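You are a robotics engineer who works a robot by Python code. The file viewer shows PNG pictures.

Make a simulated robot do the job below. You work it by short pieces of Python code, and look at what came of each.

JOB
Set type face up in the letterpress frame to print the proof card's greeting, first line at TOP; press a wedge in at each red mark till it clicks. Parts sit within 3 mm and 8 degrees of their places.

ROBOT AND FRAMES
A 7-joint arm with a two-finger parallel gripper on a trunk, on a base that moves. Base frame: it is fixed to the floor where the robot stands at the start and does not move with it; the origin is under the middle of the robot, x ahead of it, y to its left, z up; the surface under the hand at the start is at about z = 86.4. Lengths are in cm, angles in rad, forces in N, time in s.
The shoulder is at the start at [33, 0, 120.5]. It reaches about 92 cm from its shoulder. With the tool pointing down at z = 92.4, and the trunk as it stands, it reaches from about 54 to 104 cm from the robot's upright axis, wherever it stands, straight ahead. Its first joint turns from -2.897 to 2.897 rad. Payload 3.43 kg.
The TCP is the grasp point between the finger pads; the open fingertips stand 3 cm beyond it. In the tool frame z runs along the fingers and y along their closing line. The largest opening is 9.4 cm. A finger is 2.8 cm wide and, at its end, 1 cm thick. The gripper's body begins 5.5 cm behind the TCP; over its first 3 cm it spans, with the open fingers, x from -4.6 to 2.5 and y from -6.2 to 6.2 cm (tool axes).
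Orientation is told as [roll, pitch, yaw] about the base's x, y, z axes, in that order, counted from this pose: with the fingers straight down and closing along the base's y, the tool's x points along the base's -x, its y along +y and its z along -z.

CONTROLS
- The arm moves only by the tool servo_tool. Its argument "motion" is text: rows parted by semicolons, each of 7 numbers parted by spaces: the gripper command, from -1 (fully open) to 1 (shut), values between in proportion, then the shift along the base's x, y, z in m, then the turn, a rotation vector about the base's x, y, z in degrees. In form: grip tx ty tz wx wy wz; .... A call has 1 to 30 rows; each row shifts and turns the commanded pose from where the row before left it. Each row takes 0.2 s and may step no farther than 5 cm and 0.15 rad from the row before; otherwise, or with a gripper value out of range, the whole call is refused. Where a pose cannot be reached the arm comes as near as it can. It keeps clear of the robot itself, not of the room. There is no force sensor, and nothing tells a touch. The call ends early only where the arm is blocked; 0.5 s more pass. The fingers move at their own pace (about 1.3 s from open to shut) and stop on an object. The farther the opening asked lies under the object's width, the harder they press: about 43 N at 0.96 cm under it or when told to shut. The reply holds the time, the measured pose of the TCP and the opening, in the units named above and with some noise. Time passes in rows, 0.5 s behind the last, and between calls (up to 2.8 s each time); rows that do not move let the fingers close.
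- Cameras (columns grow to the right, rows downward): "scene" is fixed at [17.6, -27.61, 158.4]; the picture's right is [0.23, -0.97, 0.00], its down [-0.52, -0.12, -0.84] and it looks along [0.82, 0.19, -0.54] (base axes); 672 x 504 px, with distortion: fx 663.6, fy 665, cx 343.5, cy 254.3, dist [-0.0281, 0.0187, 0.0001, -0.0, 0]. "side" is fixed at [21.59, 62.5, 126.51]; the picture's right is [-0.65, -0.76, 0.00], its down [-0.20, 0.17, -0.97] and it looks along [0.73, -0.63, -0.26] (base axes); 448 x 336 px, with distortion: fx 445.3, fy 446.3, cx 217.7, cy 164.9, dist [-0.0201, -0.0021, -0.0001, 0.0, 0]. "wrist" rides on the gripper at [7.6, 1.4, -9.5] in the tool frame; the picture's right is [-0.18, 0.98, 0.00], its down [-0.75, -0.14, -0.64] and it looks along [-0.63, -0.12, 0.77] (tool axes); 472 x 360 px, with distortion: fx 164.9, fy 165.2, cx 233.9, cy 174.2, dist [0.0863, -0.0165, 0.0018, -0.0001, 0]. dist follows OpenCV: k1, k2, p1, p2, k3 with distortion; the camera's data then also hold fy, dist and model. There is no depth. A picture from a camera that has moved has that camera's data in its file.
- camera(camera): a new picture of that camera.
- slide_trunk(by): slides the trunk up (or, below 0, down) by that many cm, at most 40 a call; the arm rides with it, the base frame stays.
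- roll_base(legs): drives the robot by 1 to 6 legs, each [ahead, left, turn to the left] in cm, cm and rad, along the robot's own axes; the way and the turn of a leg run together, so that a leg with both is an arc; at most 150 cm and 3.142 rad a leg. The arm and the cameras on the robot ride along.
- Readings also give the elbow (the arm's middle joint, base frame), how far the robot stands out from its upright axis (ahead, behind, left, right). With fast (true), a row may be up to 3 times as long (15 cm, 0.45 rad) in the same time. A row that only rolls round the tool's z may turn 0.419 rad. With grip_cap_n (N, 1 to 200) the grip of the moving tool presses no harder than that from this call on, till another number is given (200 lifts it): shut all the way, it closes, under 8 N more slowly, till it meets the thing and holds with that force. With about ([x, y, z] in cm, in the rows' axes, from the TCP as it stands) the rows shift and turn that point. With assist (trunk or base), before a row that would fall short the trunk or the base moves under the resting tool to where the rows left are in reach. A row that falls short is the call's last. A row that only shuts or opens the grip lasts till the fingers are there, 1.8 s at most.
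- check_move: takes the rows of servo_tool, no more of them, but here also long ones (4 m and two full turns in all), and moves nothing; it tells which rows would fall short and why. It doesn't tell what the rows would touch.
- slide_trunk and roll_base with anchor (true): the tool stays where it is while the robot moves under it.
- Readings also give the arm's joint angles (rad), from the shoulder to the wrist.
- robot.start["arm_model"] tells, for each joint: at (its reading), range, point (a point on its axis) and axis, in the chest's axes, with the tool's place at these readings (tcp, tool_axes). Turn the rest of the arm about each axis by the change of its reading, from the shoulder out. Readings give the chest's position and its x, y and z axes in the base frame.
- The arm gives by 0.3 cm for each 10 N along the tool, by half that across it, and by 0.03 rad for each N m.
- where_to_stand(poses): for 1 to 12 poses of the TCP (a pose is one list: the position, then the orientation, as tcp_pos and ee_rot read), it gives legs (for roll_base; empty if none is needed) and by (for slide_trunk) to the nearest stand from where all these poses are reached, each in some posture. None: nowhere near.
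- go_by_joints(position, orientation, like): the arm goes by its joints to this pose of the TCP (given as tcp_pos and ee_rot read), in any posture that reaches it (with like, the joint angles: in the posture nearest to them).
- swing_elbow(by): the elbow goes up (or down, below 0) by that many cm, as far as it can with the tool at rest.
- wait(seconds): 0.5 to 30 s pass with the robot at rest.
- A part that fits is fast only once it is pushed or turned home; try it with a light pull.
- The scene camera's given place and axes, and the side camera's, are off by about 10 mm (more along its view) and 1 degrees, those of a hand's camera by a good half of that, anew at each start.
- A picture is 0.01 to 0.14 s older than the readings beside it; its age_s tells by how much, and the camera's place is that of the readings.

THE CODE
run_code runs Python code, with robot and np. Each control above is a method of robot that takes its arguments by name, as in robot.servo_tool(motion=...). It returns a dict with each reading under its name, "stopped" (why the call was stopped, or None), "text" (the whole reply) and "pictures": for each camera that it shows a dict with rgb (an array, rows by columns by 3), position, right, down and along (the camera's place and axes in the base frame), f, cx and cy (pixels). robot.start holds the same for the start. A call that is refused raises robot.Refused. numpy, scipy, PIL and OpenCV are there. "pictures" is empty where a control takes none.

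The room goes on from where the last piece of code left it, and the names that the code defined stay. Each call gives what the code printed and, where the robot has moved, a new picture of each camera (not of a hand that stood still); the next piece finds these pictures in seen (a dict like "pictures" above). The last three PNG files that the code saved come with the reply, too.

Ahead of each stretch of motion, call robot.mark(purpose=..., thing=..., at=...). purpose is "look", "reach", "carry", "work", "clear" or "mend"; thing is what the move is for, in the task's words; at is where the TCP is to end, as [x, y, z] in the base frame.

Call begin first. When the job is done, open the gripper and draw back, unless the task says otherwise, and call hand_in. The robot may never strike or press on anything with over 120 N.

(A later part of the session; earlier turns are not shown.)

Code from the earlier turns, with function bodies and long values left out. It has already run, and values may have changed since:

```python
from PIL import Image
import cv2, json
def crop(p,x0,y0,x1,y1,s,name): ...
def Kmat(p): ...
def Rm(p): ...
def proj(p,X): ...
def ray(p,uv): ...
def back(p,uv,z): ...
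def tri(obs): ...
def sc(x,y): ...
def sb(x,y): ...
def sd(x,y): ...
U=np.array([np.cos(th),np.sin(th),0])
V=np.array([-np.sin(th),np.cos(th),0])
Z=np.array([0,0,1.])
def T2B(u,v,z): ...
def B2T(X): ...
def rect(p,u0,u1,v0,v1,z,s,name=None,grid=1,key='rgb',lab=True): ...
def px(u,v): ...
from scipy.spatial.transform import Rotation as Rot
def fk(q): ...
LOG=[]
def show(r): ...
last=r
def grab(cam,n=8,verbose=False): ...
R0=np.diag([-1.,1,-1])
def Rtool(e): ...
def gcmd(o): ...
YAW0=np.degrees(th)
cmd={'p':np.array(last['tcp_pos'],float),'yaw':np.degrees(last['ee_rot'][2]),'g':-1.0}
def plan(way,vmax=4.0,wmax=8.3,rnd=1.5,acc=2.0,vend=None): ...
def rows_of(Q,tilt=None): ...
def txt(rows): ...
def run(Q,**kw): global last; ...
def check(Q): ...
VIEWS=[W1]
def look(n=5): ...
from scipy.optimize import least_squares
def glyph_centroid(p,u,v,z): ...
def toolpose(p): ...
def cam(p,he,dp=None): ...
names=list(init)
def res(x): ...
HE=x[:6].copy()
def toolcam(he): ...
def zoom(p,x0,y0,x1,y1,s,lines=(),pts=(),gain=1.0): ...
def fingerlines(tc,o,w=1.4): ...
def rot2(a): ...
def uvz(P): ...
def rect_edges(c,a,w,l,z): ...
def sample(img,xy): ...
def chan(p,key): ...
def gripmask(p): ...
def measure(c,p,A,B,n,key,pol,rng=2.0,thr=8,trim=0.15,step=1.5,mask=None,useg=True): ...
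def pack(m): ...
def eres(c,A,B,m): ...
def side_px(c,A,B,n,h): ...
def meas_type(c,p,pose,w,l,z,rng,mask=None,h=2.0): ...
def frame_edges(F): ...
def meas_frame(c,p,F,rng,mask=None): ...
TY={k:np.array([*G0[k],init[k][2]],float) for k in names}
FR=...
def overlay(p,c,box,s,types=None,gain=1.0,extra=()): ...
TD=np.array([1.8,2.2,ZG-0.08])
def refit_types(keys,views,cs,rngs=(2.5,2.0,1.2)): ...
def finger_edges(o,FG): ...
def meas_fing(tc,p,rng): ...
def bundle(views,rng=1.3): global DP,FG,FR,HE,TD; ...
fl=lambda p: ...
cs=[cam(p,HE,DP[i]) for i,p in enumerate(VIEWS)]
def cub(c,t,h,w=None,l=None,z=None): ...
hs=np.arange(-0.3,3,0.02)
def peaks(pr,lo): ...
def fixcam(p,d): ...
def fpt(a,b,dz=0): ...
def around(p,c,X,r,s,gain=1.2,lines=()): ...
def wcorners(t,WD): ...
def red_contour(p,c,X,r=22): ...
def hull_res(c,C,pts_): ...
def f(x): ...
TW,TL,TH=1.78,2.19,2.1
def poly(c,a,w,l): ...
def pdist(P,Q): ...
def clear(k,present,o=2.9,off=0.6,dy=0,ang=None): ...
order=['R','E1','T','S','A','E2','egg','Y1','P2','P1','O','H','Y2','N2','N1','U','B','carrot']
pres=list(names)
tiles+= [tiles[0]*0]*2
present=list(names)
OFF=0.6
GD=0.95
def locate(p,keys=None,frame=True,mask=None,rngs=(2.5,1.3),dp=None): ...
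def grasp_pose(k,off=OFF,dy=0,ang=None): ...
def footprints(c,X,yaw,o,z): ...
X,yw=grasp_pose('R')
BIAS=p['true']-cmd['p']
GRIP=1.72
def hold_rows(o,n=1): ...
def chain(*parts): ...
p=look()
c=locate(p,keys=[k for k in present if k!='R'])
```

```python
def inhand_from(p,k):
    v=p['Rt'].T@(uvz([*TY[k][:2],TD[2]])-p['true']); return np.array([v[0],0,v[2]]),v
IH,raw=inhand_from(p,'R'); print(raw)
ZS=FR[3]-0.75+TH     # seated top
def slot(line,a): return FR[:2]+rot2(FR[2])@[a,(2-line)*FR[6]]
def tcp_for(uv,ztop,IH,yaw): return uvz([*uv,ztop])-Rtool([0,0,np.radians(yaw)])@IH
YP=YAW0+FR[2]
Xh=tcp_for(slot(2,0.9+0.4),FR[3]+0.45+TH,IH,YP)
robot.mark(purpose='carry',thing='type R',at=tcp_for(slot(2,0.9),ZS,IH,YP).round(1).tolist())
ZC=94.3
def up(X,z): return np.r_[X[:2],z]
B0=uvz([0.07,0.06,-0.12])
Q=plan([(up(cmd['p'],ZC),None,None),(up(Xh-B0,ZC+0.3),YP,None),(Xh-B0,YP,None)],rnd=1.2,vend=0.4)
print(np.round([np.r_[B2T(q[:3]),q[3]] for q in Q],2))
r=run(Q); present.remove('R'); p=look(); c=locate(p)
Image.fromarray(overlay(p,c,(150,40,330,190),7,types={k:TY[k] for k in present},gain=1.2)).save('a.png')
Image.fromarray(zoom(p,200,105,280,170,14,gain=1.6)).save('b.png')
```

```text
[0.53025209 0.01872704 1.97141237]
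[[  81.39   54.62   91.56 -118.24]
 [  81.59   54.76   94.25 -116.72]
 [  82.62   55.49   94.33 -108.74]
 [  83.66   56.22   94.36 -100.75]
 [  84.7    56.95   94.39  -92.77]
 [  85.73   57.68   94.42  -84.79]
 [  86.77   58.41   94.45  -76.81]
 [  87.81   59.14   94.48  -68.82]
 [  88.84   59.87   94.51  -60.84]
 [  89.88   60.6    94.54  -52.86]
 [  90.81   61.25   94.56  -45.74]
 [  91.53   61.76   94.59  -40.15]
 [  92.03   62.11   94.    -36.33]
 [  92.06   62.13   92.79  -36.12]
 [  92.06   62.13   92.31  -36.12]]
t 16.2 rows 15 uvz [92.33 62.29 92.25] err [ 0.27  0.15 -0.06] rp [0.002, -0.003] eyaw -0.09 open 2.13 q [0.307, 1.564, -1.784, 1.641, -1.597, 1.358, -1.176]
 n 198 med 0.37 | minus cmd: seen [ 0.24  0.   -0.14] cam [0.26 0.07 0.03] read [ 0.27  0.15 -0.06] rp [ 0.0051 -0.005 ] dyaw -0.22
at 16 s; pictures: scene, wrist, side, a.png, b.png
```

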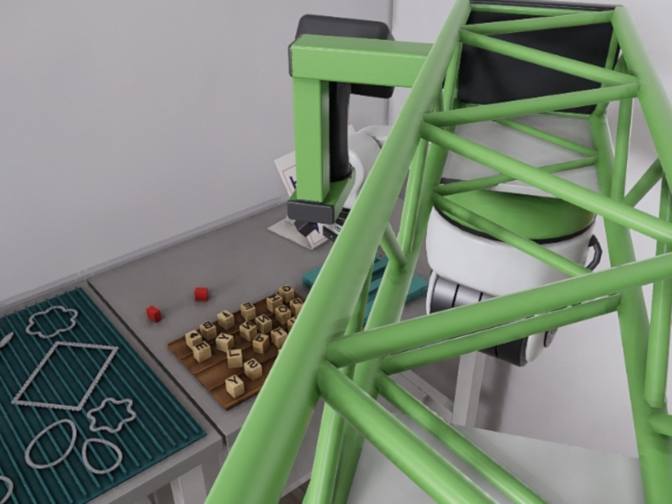

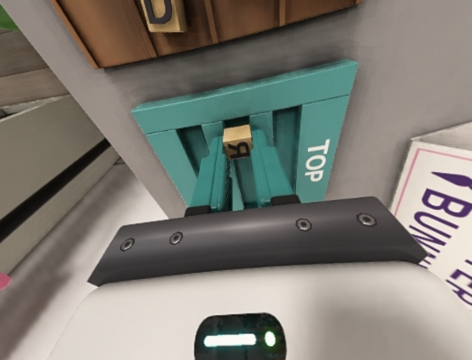

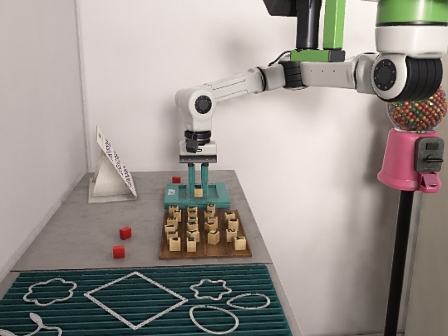

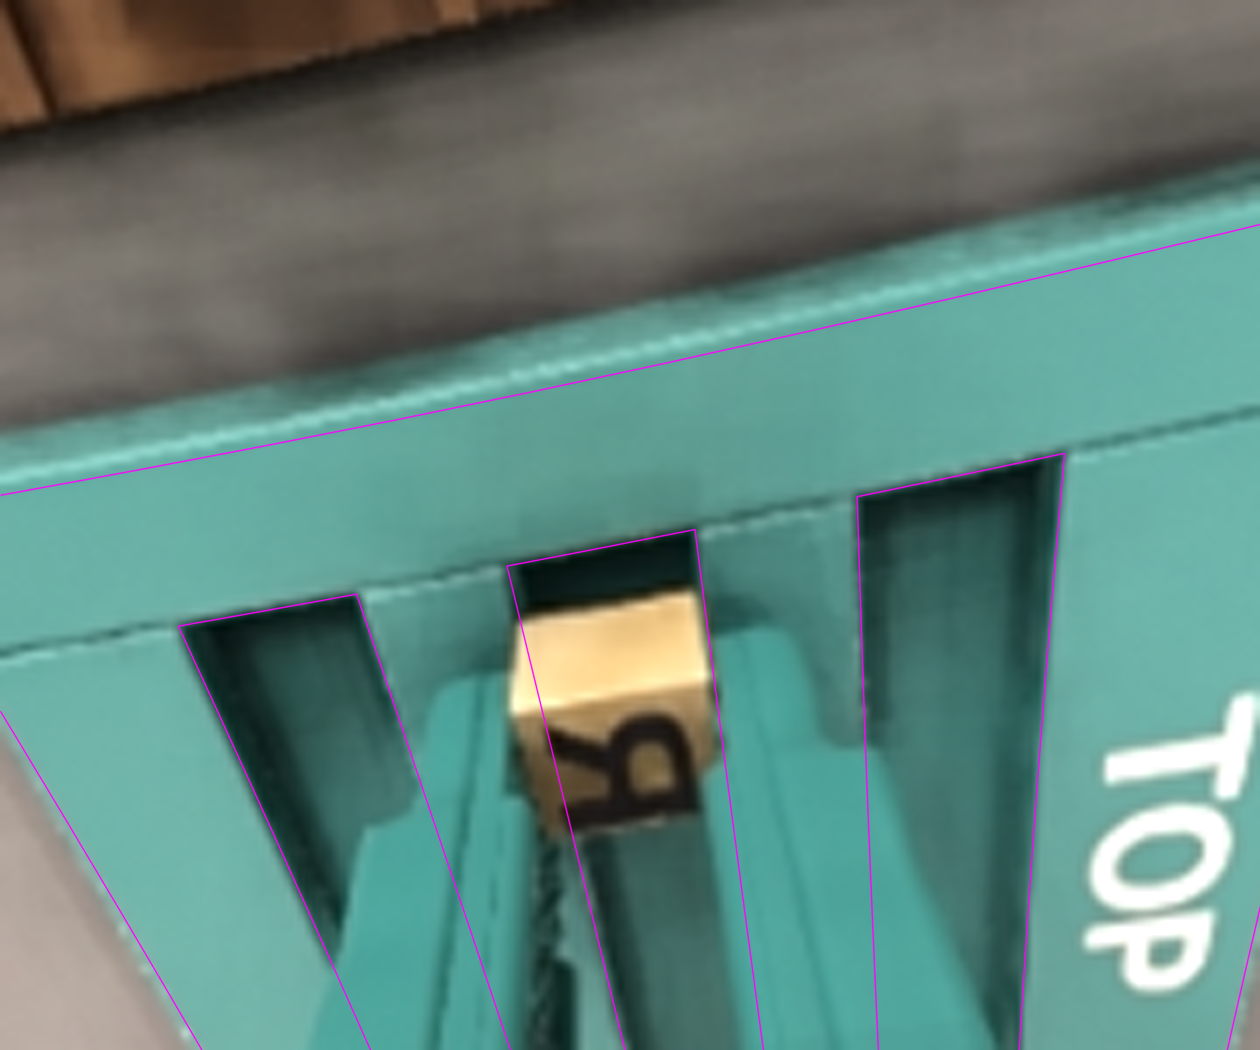

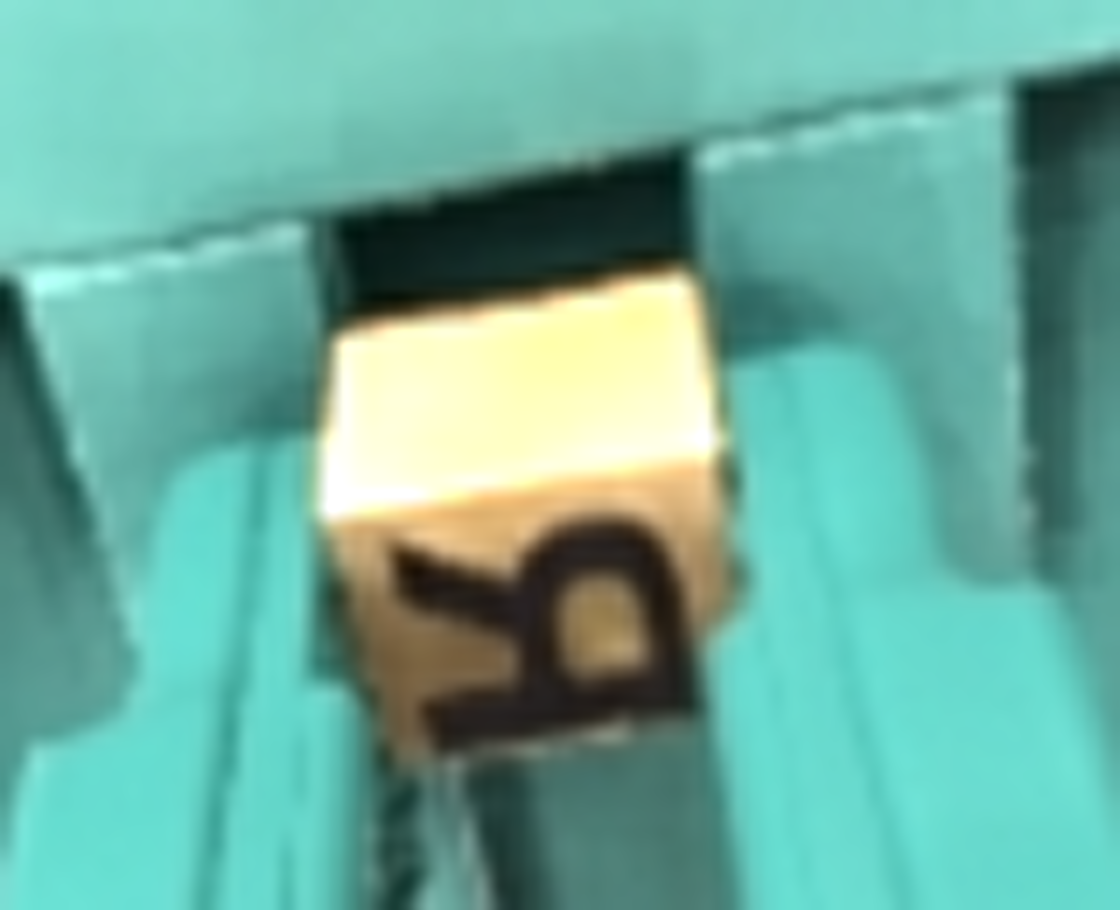

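```python
p2=look(); c2=locate(p2); print(p2['position']-p['position'])
def held_edges(h,w=TW,l=TL,H=TH):
    """h: x,y,z of top centre in the tool frame, yaw (deg), pitch (deg)"""
    R=Rot.from_euler('zy',[h[3],h[4]],degrees=True).as_matrix(); P=lambda x,y,z: h[:3]+R@np.array([x*w/2,y*l/2,z*H]); N=lambda *n: R@np.array(n,float)
    return [(P(1,-1,1),P(1,1,1),N(0,0,1)),(P(1,-1,0),P(1,-1,1),N(0,-1,0)),(P(1,1,0),P(1,1,1),N(0,1,0)),(P(1,-1,0),P(1,1,0),N(0,0,-1)),(P(-1,-1,0),P(-1,1,0),N(-1,0,0))]
def meas_held(p,IH,w=TW,l=TL,H=TH,key='R',crease=True,verbose=True):
    tc=toolcam(HE); h0=np.r_[IH,0,0]; h=h0.copy()
    for rng in(2.5,1.2):
        E=held_edges(h,w,l,H); ms=[]
        for e,(A,B,n) in enumerate(E[:4]):
            if e==3 and not crease: continue
            m=measure(tc,p,A,B,n,key if e<3 else 'L',-1,rng,thr=8,trim=0.15,step=1.0,useg=False)
            if len(m)>=3: ms.append((e,pack(m)))
        def f(x):
            E=held_edges(x[:5],w,l,H); return np.concatenate([(eres(tc,E[e][0],E[e][1],m)+(x[5] if e<3 else 0))/.4 for e,m in ms]+[(x[:5]-h0)/[.15,.1,.06,1,1.5],[(x[5]-.15)/.1]])
        s=least_squares(f,np.r_[h,.15],loss='soft_l1'); h=s.x[:5]
    if verbose: print(' held',s.x.round(3),[(e,len(m[0]),round(float(np.median(eres(tc,*held_edges(h,w,l,H)[e][:2],m))),2)) for e,m in ms])
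    return h
h=meas_held(p2,IH)
def inframe(X): q=B2T(X); return np.r_[rot2(-FR[2])@(q[:2]-FR[:2]),q[2]-FR[3]]
def bottom_centre(p,h,H=TH): return p['true']+p['Rt']@(h[:3]+Rot.from_euler('zy',[h[3],h[4]],degrees=True).as_matrix()@[0,0,H])
print('bottom in frame',inframe(bottom_centre(p2,h)).round(3))
tc=toolcam(HE)
Image.fromarray(zoom(p2,200,105,280,170,14,[proj(tc,[A,B]) for A,B,n in held_edges(h)]+[proj(c2,np.linspace(A,B,10)) for A,B,n in frame_edges(FR)],gain=1.1)).save('b.png')
Image.fromarray(overlay(p2,c2,(100,0,400,210),4,types={k:TY[k] for k in present},gain=1.2)).save('a.png')
E=frame_edges(FR)
print([(e,len(m[0]),round(float(np.median(eres(c2,E[e][0],E[e][1],m))),2)) for e,m in meas_frame(c2,p2,FR,2.0)])
```

```text
n 196 med 0.33 | minus cmd: seen [ 0.24 -0.   -0.14] cam [0.26 0.07 0.03] read [ 0.27  0.15 -0.06] rp [ 0.0054 -0.0046] dyaw -0.23
[0. 0. 0.]
 held [ 0.491 -0.006  1.997  0.034  2.286  0.075] [(0, 19, -0.09), (1, 10, 0.1), (2, 10, -0.01), (3, 21, -0.0)]
bottom in frame [ 1.441 -0.045  0.403]
[(0, 9, -0.05), (2, 6, -0.06), (3, 20, -0.01), (4, 8, -0.29), (6, 21, 0.51), (8, 8, -0.38), (10, 10, -0.39), (11, 4, 0.06), (14, 25, -0.12), (15, 34, 0.02)]
at 16 s; pictures: b.png, a.png
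```

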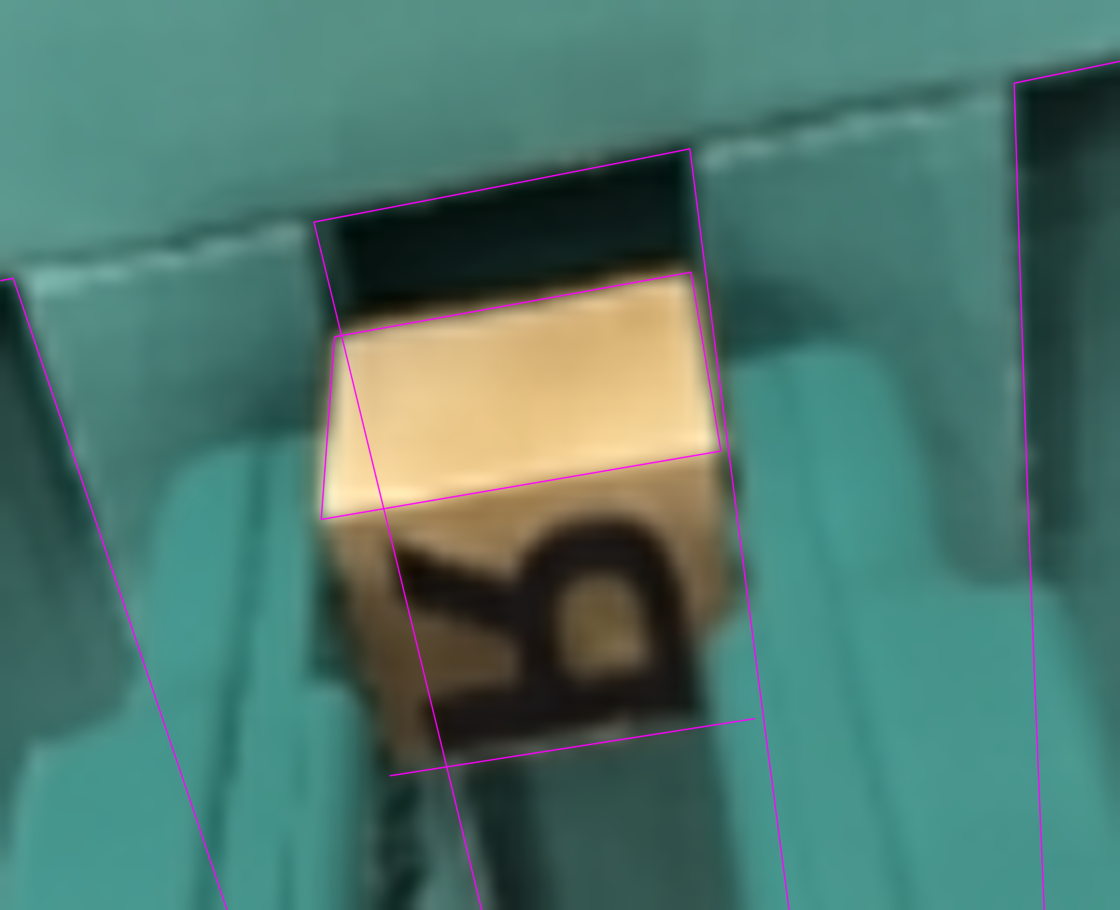

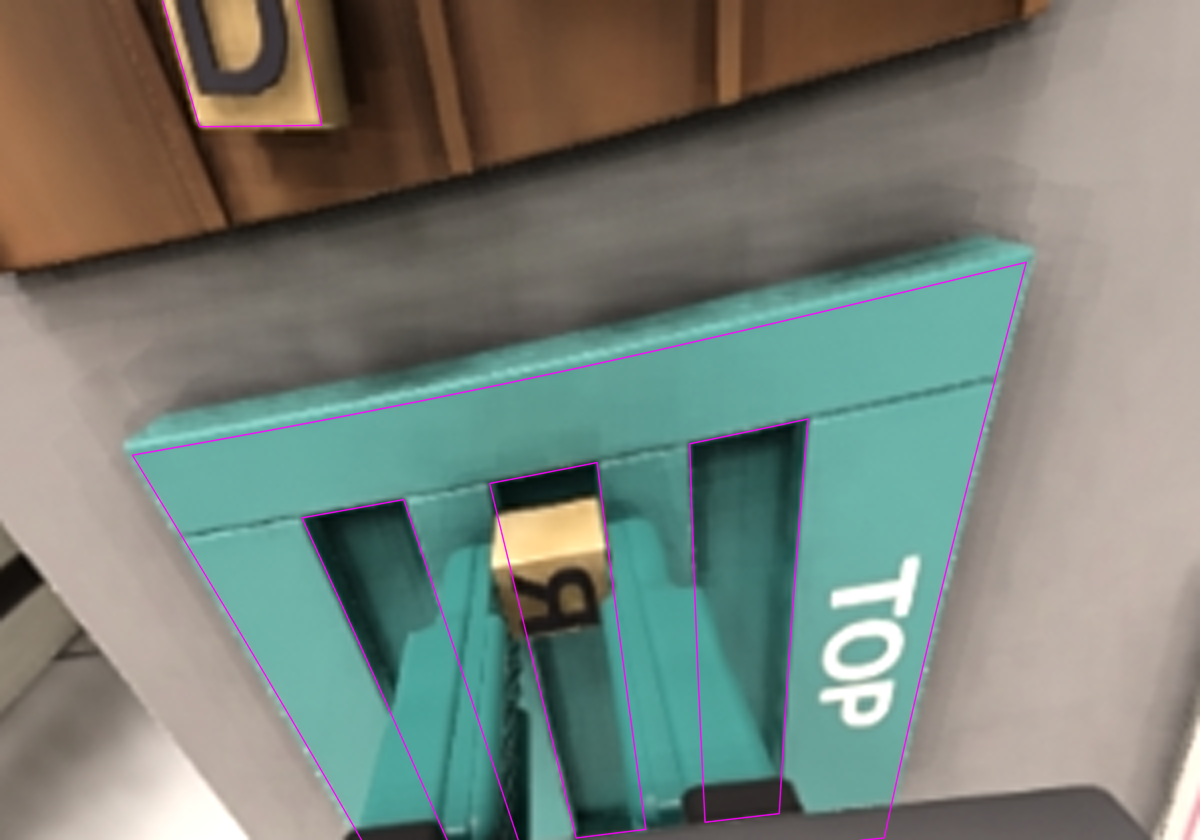

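```python
TH=2.2; FR[7]=2.0
def fvec(a,b,z): return uvz([*(rot2(FR[2])@[a,b]),z])
h=meas_held(p2,IH,H=TH); bc=inframe(bottom_centre(p2,h,TH)); print(bc)
for e in(3,10,6):
    A,B,n=frame_edges(FR)[e]; X=A+np.linspace(.12,.3,25)[:,None,None]*(B-A)-hs[None,:,None]*Z; print(e,sample(chan(p2,'G'),proj(c2,X)).mean(0)[15:115:5].round(0))
d=np.array([0.9+0.22,0,0.08])-bc
r=run(plan([(cmd['p']+fvec(*d),None,None)],acc=0.5)); p=look(); c=locate(p,keys=[]); h=meas_held(p,IH,H=TH); bc=inframe(bottom_centre(p,h,TH)); print(bc)
def showheld(p,c,h,name,box=(195,95,285,170),s=12,types=None,**kw):
    L=[proj(toolcam(HE),[A,B]) for A,B,n in held_edges(h,**kw)]+[proj(c,np.linspace(A,B,10)) for A,B,n in frame_edges(FR)[:12]]
    Image.fromarray(zoom(p,*box,s,L,gain=1.1)).save(name)
showheld(p,c,h,'a.png',H=TH)
```

```text
held [ 0.486 -0.01   1.986  0.046  0.996  0.105] [(0, 18, -0.11), (1, 10, 0.01), (2, 10, -0.06), (3, 21, 0.0)]
[ 1.49285548 -0.04759638  0.31260228]
3 [107.  92.  80.  73.  71.  69.  68.  65.  62.  59.  58.  57.  58.  58.
  59.  61.  63.  65.  68.  70.]
10 [73. 56. 45. 40. 38. 37. 36. 34. 32. 31. 31. 33. 35. 37. 39. 40. 41. 43.
 46. 50.]
6 [ 91.  94.  97. 100. 103. 106. 109. 112. 115. 118. 120. 123. 126. 129.
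 132. 135. 137. 140. 141. 143.]
t 16.9 rows 2 uvz [92.01 62.2  92.16] err [0.32 0.02 0.08] rp [0.002, -0.003] eyaw -0.14 open 2.13 q [0.304, 1.562, -1.785, 1.649, -1.6, 1.356, -1.162]
 n 145 med 0.45 | minus cmd: seen [ 0.23 -0.13 -0.06] cam [ 0.2  -0.06  0.08] read [0.32 0.02 0.08] rp [ 0.0056 -0.0078] dyaw -0.23
 held [ 0.485 -0.011  1.991 -0.032  1.085  0.092] [(0, 18, -0.1), (1, 10, 0.03), (2, 10, -0.04), (3, 21, -0.01)]
[ 1.12024875 -0.12891512  0.15520864]
at 17 s; pictures: scene, wrist, side, a.png
```

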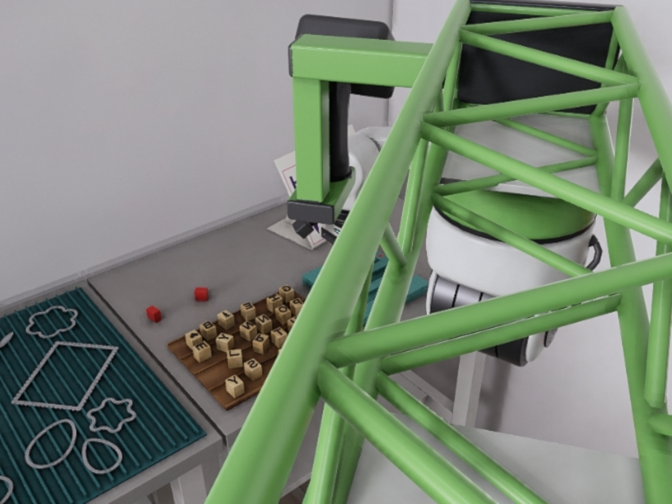

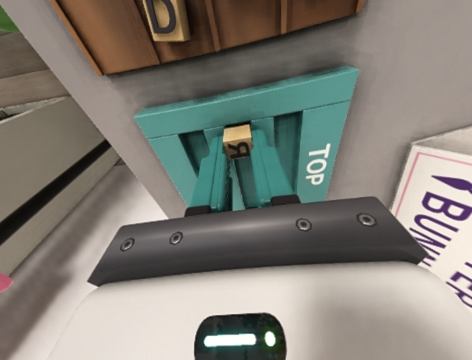

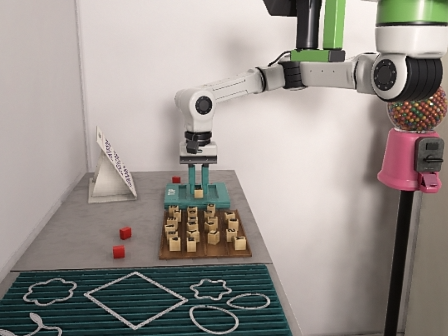

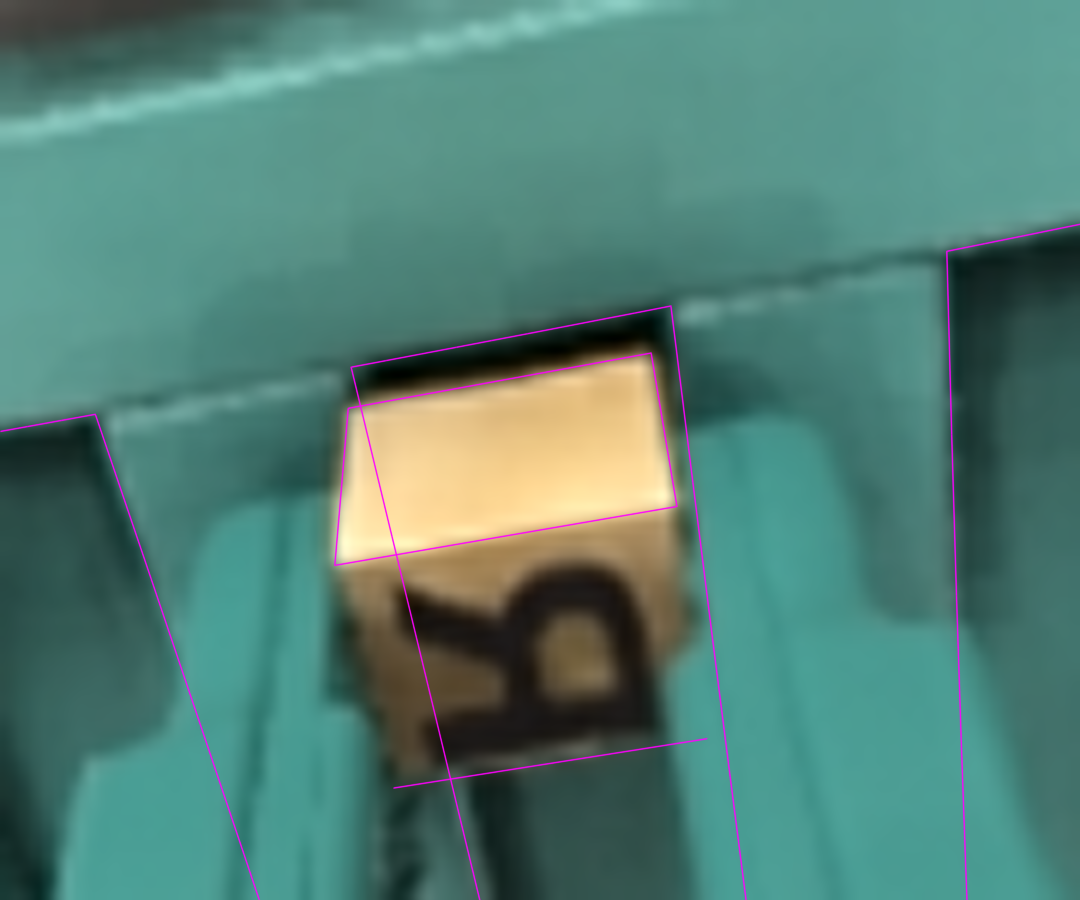

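```python
def step(d,**kw):
    global p,c,h,bc
    b0=bc.copy(); r=run(plan([(cmd['p']+fvec(*d),None,None)],acc=0.5)); p=look(); c=locate(p,keys=[]); h=meas_held(p,IH,H=TH,verbose=False); bc=inframe(bottom_centre(p,h,TH)); print('asked',np.round(d,3),'got',(bc-b0).round(3),'now',bc.round(3),'h',h.round(2))
step([0,0.13,-0.1])
print(last['text'])
showheld(p,c,h,'a.png',H=TH)
```

```text
t 17.4 rows 1 uvz [91.85 62.42 92.13] err [0.17 0.11 0.15] rp [0.002, -0.003] eyaw -0.14 open 2.13 q [0.297, 1.56, -1.787, 1.641, -1.602, 1.354, -1.164]
 n 130 med 0.37 | minus cmd: seen [ 0.18 -0.01 -0.11] cam [ 0.17  0.19 -0.06] read [0.17 0.11 0.15] rp [ 0.0039 -0.0067] dyaw -0.24
asked [ 0.    0.13 -0.1 ] got [-0.058  0.244 -0.146] now [1.063 0.115 0.01 ] h [ 0.49 -0.01  1.98  0.03  1.04]
time: 17.4
tcp_pos: [110.94, -5.04, 92.13]
ee_rot: [0.002, -0.003, -0.633]
opening: 2.13
joint angles: [0.297, 1.56, -1.787, 1.641, -1.602, 1.354, -1.164]
elbow: [106.23, -37.16, 119.77]
joints allow a turn about the tool's z of: [4.189, -1.745]
trunk travel left (down, up): [-40.4, 20.6]
robot x, y, heading: [36.36, -28.8, -0.001]
stands out: [84.8, 45.0, 33.1, 33.8]
chest position: [69.77, -29.39, 120.87]
chest axes: [[1.0, -0.0047, -0.0003], [0.0047, 1.0, -0.0001], [0.0003, 0.0001, 1.0]]
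at 17 s; pictures: scene, wrist, side, a.png
```

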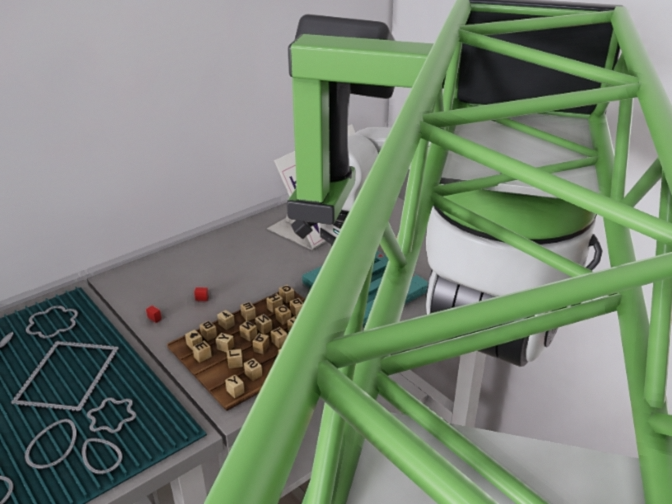

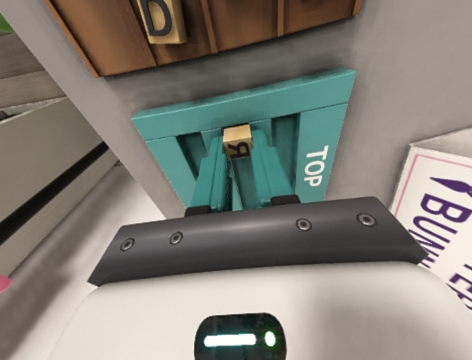

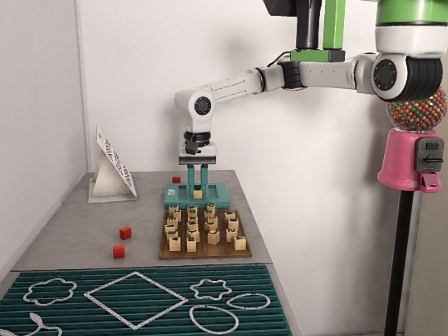

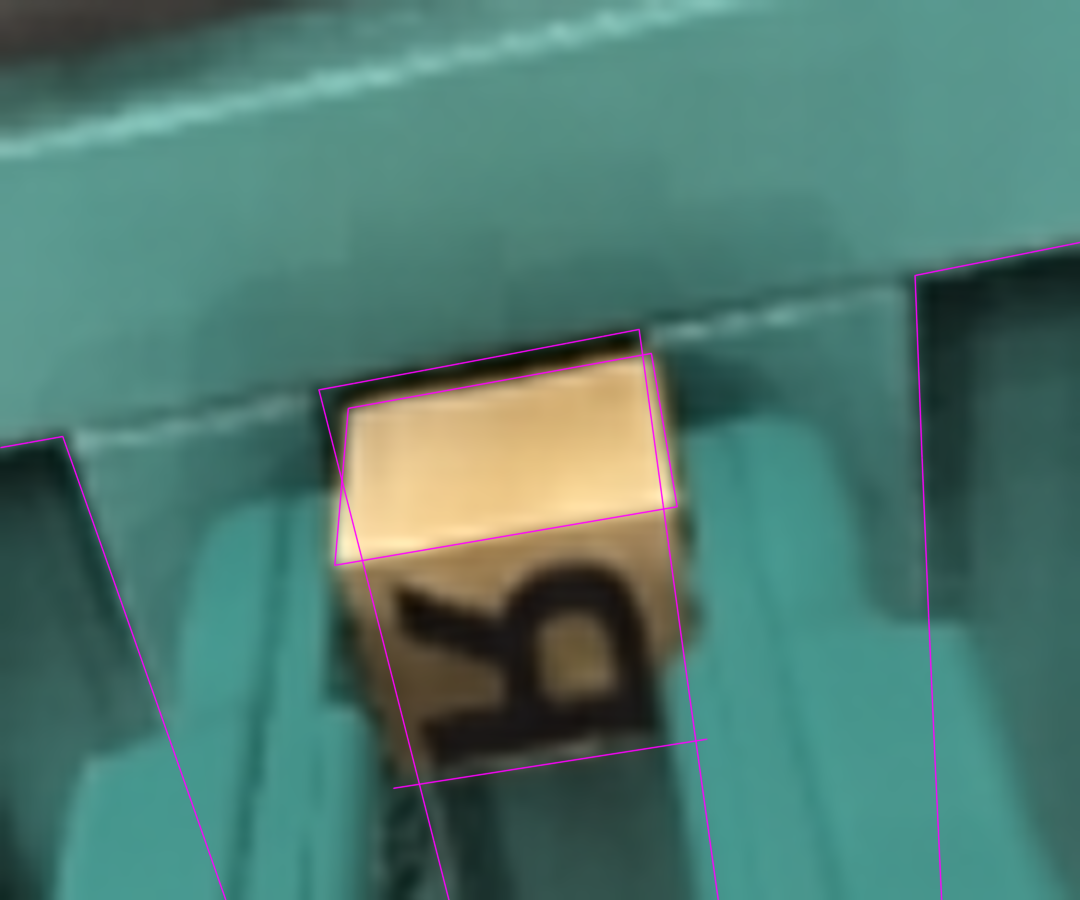

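```python
Rc=Rot.from_euler('z',-0.0047).as_matrix(); CH=np.array([69.74,-29.42,120.47])
def fkw(r):
    t,R,_=fk(r['joint angles']); return CH+Rc@t+Z*(21.0-r['trunk travel left (down, up)'][1]),Rc@R
r=robot.wait(seconds=1.0); last=r; LOG.append((dict(cmd),{k:r[k] for k in r if k not in('pictures','text')}))
for c_,r_ in LOG:
    X,R=fkw(r_); print(r_['time'],'cmd',B2T(c_['p']).round(2),'fk-cmd',B2T(X-c_['p']).round(3),'read-cmd',B2T(r_['tcp_pos']-c_['p']).round(2),(Rot.from_matrix(R@R0).as_euler('xyz')-[0,0,np.radians(c_['yaw'])]).round(4),r_['joint angles'],r_['trunk travel left (down, up)'][1])
p=look(); c=locate(p,keys=[]); bc=inframe(bottom_centre(p,h,TH)); print(bc)
q=np.array(last['joint angles']); J=np.array([B2T(Rc@(fk(q+1e-4*np.eye(7)[i])[0]-fk(q)[0]))*10 for i in range(7)]); print('cm per mrad\n',J.round(4))
```

```text
6.1 cmd [ 76.5  58.5 106. ] fk-cmd [ 0.014  0.136 -0.026] read-cmd [-0.11  0.21  0.  ] [ 0.0002 -0.0061 -0.0032] [0.117, 1.712, -1.518, 1.923, -1.424, 1.576, -0.691] 21.0
8.0 cmd [ 79.   57.5 100.5] fk-cmd [ 0.106 -0.03  -0.125] read-cmd [ 0.05  0.01 -0.11] [ 0.0022 -0.0015 -0.0012] [0.192, 1.665, -1.634, 1.967, -1.51, 1.478, 0.003] 21.0
9.8 cmd [80.6 56.  95.5] fk-cmd [ 0.086 -0.001  0.027] read-cmd [-0.01 -0.06 -0.12] [-0.0015 -0.0011  0.0038] [0.244, 1.609, -1.728, 1.997, -1.599, 1.412, 0.679] 21.0
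11.1 cmd [81.47 54.69 92.19] fk-cmd [0.007 0.114 0.027] read-cmd [-0.06  0.11 -0.01] [-0.0004 -0.0015 -0.0005] [0.274, 1.567, -1.792, 2.014, -1.669, 1.374, 0.668] 21.0
12.8 cmd [81.39 54.62 90.51] fk-cmd [-0.012  0.181 -0.056] read-cmd [-0.02  0.16 -0.11] [-0.0012 -0.0017  0.0002] [0.267, 1.543, -1.824, 2.002, -1.702, 1.354, 0.67] 21.0
16.2 cmd [92.06 62.13 92.31] fk-cmd [ 0.246  0.11  -0.389] read-cmd [ 0.27  0.15 -0.06] [ 0.0024 -0.0035 -0.0018] [0.307, 1.564, -1.784, 1.641, -1.597, 1.358, -1.176] 21.0
16.9 cmd [91.68 62.18 92.08] fk-cmd [0.215 0.002 0.136] read-cmd [0.32 0.02 0.08] [ 0.0034 -0.0021 -0.0044] [0.304, 1.562, -1.785, 1.649, -1.6, 1.356, -1.162] 20.6
17.4 cmd [91.68 62.31 91.98] fk-cmd [0.16  0.113 0.077] read-cmd [0.17 0.11 0.15] [ 0.0039 -0.0035 -0.0027] [0.297, 1.56, -1.787, 1.641, -1.602, 1.354, -1.164] 20.6
18.4 cmd [91.68 62.31 91.98] fk-cmd [0.16  0.113 0.077] read-cmd [0.16 0.09 0.16] [ 0.0039 -0.0035 -0.0027] [0.297, 1.56, -1.787, 1.641, -1.602, 1.354, -1.164] 20.6
 n 134 med 0.33 | minus cmd: seen [ 0.17 -0.02 -0.1 ] cam [ 0.17  0.17 -0.04] read [0.16 0.09 0.16] rp [ 0.0042 -0.0068] dyaw -0.22
[1.05480624 0.1025392  0.02517297]
cm per mrad
 [[ 0.0442 -0.0184  0.    ]
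 [ 0.0272  0.0096  0.0321]
 [-0.0092  0.027   0.0355]
 [-0.0334 -0.0167  0.0014]
 [-0.0189 -0.0068  0.0062]
 [ 0.0083 -0.0188 -0.    ]
 [-0.     -0.     -0.    ]]
at 18 s; pictures: scene, wrist, side
```

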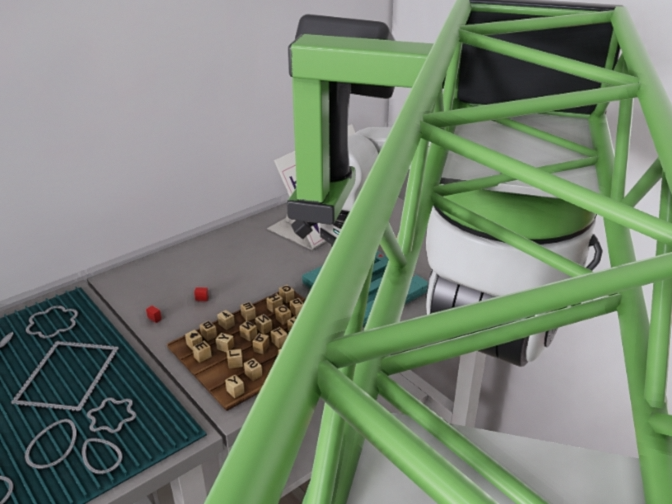

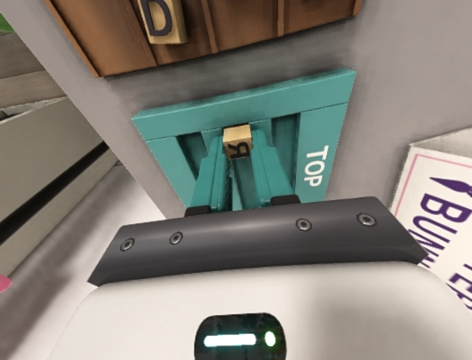

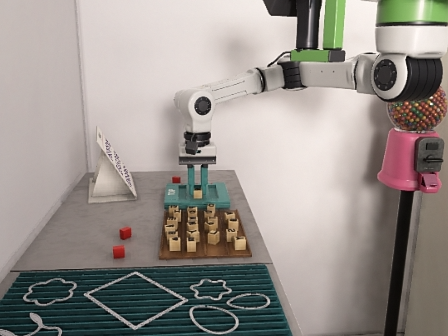

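```python
def rel_rows(bc,pts_,o=None):
    return [list(cmd['p']+fvec(*(np.array(q)-bc)))+[cmd['yaw'],cmd['g'] if o is None else gcmd(o)] for q in pts_]
def fkerr(): return B2T(fkw(last)[0]-cmd['p'])
e0=fkerr()
r=run(rel_rows(bc,[(1.06,0.04,-0.1),(1.06,-0.03,-0.2),(1.06,-0.08,-0.3),(1.05,0,-0.55),(1.02,0,-0.78),(1.0,0,-0.85)]))
print('fk change',(fkerr()-e0).round(3))
p=look(); c=locate(p,keys=[]); h=meas_held(p,IH,H=TH); bc=inframe(bottom_centre(p,np.r_[.487,-.01,1.987,0,0],TH)); print(bc)
showheld(p,c,np.r_[.487,-.01,1.987,0,0],'a.png',H=TH)
```

```text
t 19.8 rows 6 uvz [91.77 62.3  91.11] err [0.14 0.09 0.  ] rp [0.001, -0.003] eyaw -0.14 open 2.13 q [0.297, 1.548, -1.799, 1.639, -1.614, 1.344, -1.164]
fk change [ 0.042 -0.039 -0.013]
 n 126 med 0.36 | minus cmd: seen [ 0.23 -0.06 -0.15] cam [0.16 0.04 0.03] read [0.14 0.09 0.  ] rp [ 0.0031 -0.0043] dyaw -0.24
 held [ 0.463 -0.019  1.977 -0.025 -1.318  0.12 ] [(1, 9, -0.13), (2, 9, -0.08), (3, 21, 0.01)]
[ 1.09519393 -0.04252313 -0.90569272]
at 20 s; pictures: scene, wrist, side, a.png
```

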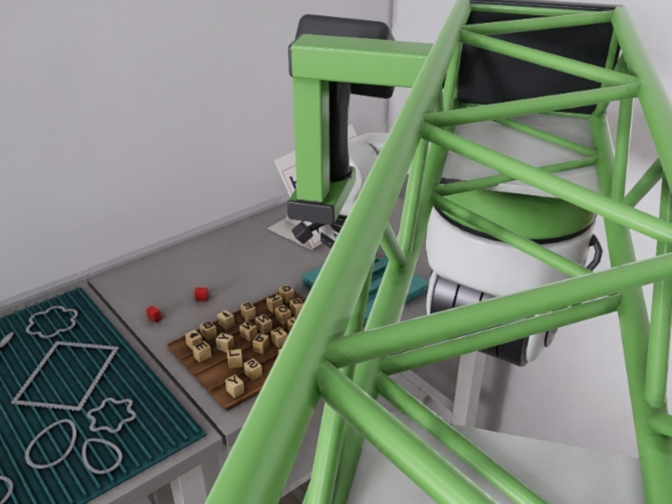

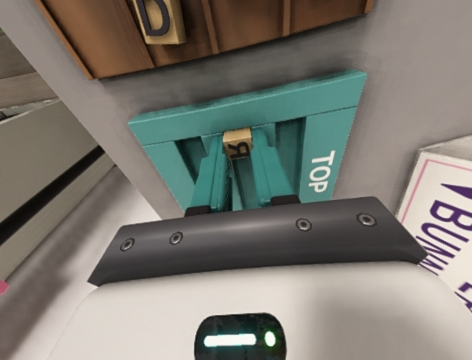

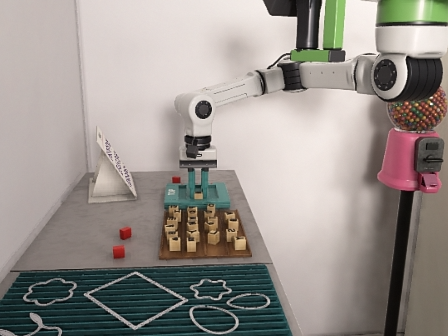

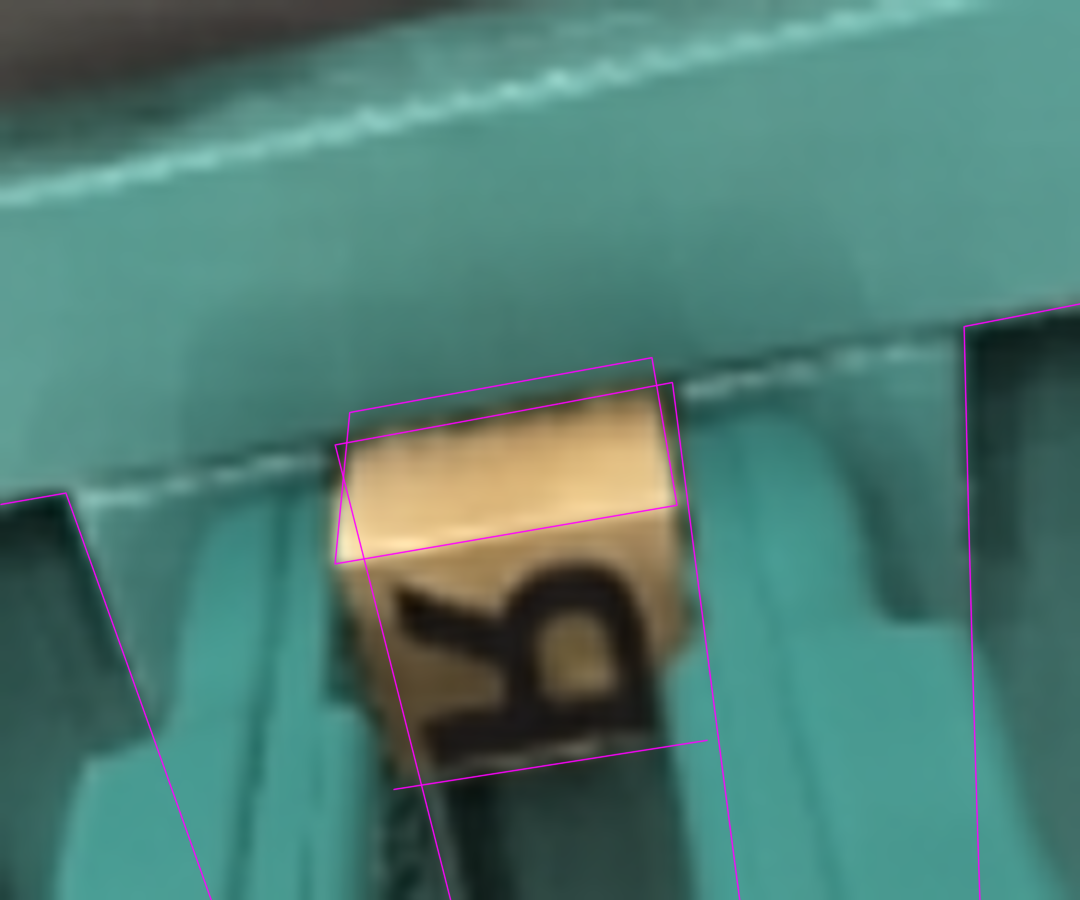

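```python
e0=fkerr(); h=np.r_[.487,-.01,1.987,0,0]
r=run(rel_rows(bc,[(0.96,-0.01,-0.93),(0.85,0,-0.97),(0.83,0,-1.08),(0.83,0,-1.17)]))
print('fk change',(fkerr()-e0).round(3))
p=look(); c=locate(p,keys=[]); h2=meas_held(p,h[:3],H=TH); bc=inframe(bottom_centre(p,h,TH)); print(bc)
showheld(p,c,h,'a.png',H=TH)
```

```text
t 20.7 rows 4 uvz [91.7  62.29 91.09] err [0.34 0.05 0.25] rp [0.003, -0.01] eyaw -0.14 open 2.13 q [0.291, 1.55, -1.801, 1.641, -1.618, 1.346, -1.155]
fk change [ 0.1   -0.008  0.237]
 n 119 med 0.39 | minus cmd: seen [ 0.39 -0.09  0.12] cam [0.36 0.08 0.25] read [0.34 0.05 0.25] rp [ 0.002  -0.0119] dyaw -0.24
 held [ 0.456 -0.02   1.992 -0.033 -1.289  0.127] [(1, 9, -0.12), (2, 9, -0.07), (3, 21, 0.0)]
[ 1.01797818 -0.03464082 -0.90624327]
at 21 s; pictures: scene, wrist, side, a.png
```

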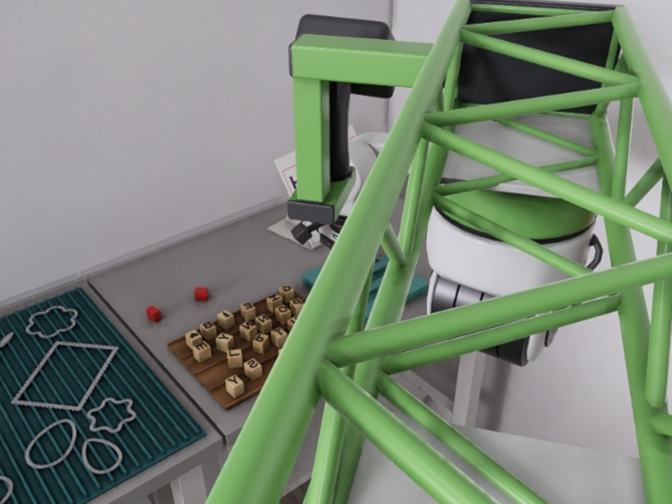

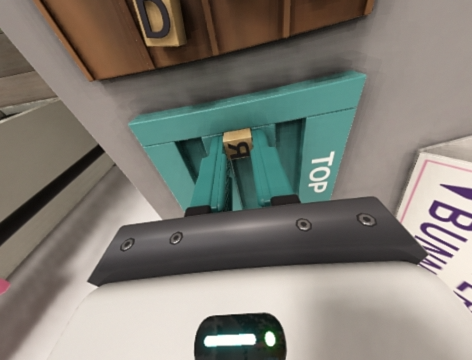

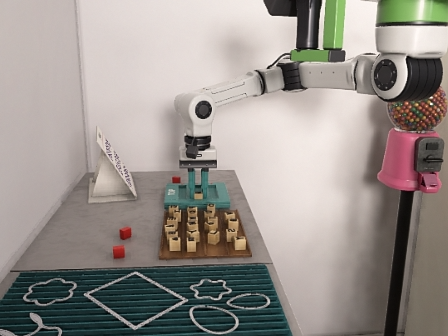

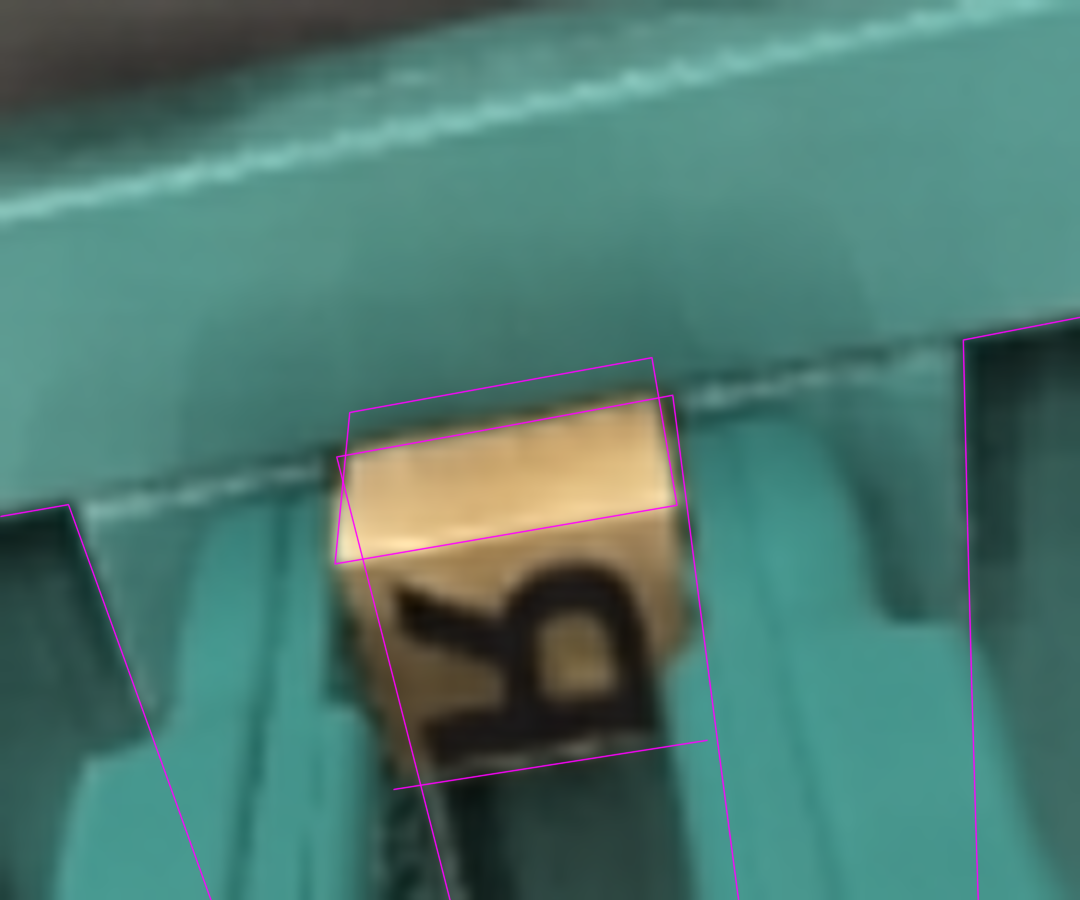

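```python
e0=fkerr()
r=run([list(cmd['p']+fvec(0.0,0,0.2))+[cmd['yaw'],cmd['g']],list(cmd['p']+fvec(-0.03,0,0.32))+[cmd['yaw'],cmd['g']]])
print('fk change',(fkerr()-e0).round(3))
p=look(); c=locate(p,keys=[]); h2=meas_held(p,h[:3],H=TH); bc=inframe(bottom_centre(p,h,TH)); print(bc)
showheld(p,c,h,'a.png',H=TH)
```

```text
t 21.4 rows 2 uvz [91.46 62.28 91.12] err [ 0.13  0.03 -0.04] rp [0.001, -0.005] eyaw -0.20 open 2.13 q [0.291, 1.55, -1.799, 1.639, -1.613, 1.347, -1.157]
fk change [-0.007  0.036 -0.222]
 n 95 med 0.43 | minus cmd: seen [ 0.19 -0.08 -0.16] cam [ 0.15  0.14 -0.17] read [ 0.13  0.03 -0.04] rp [ 0.0006 -0.0063] dyaw -0.08
 held [ 0.46  -0.016  1.989 -0.002 -0.956  0.137] [(1, 9, -0.14), (2, 9, -0.11), (3, 21, 0.01)]
[ 0.76373425 -0.02929148 -0.86080985]
at 21 s; pictures: scene, wrist, side, a.png
```

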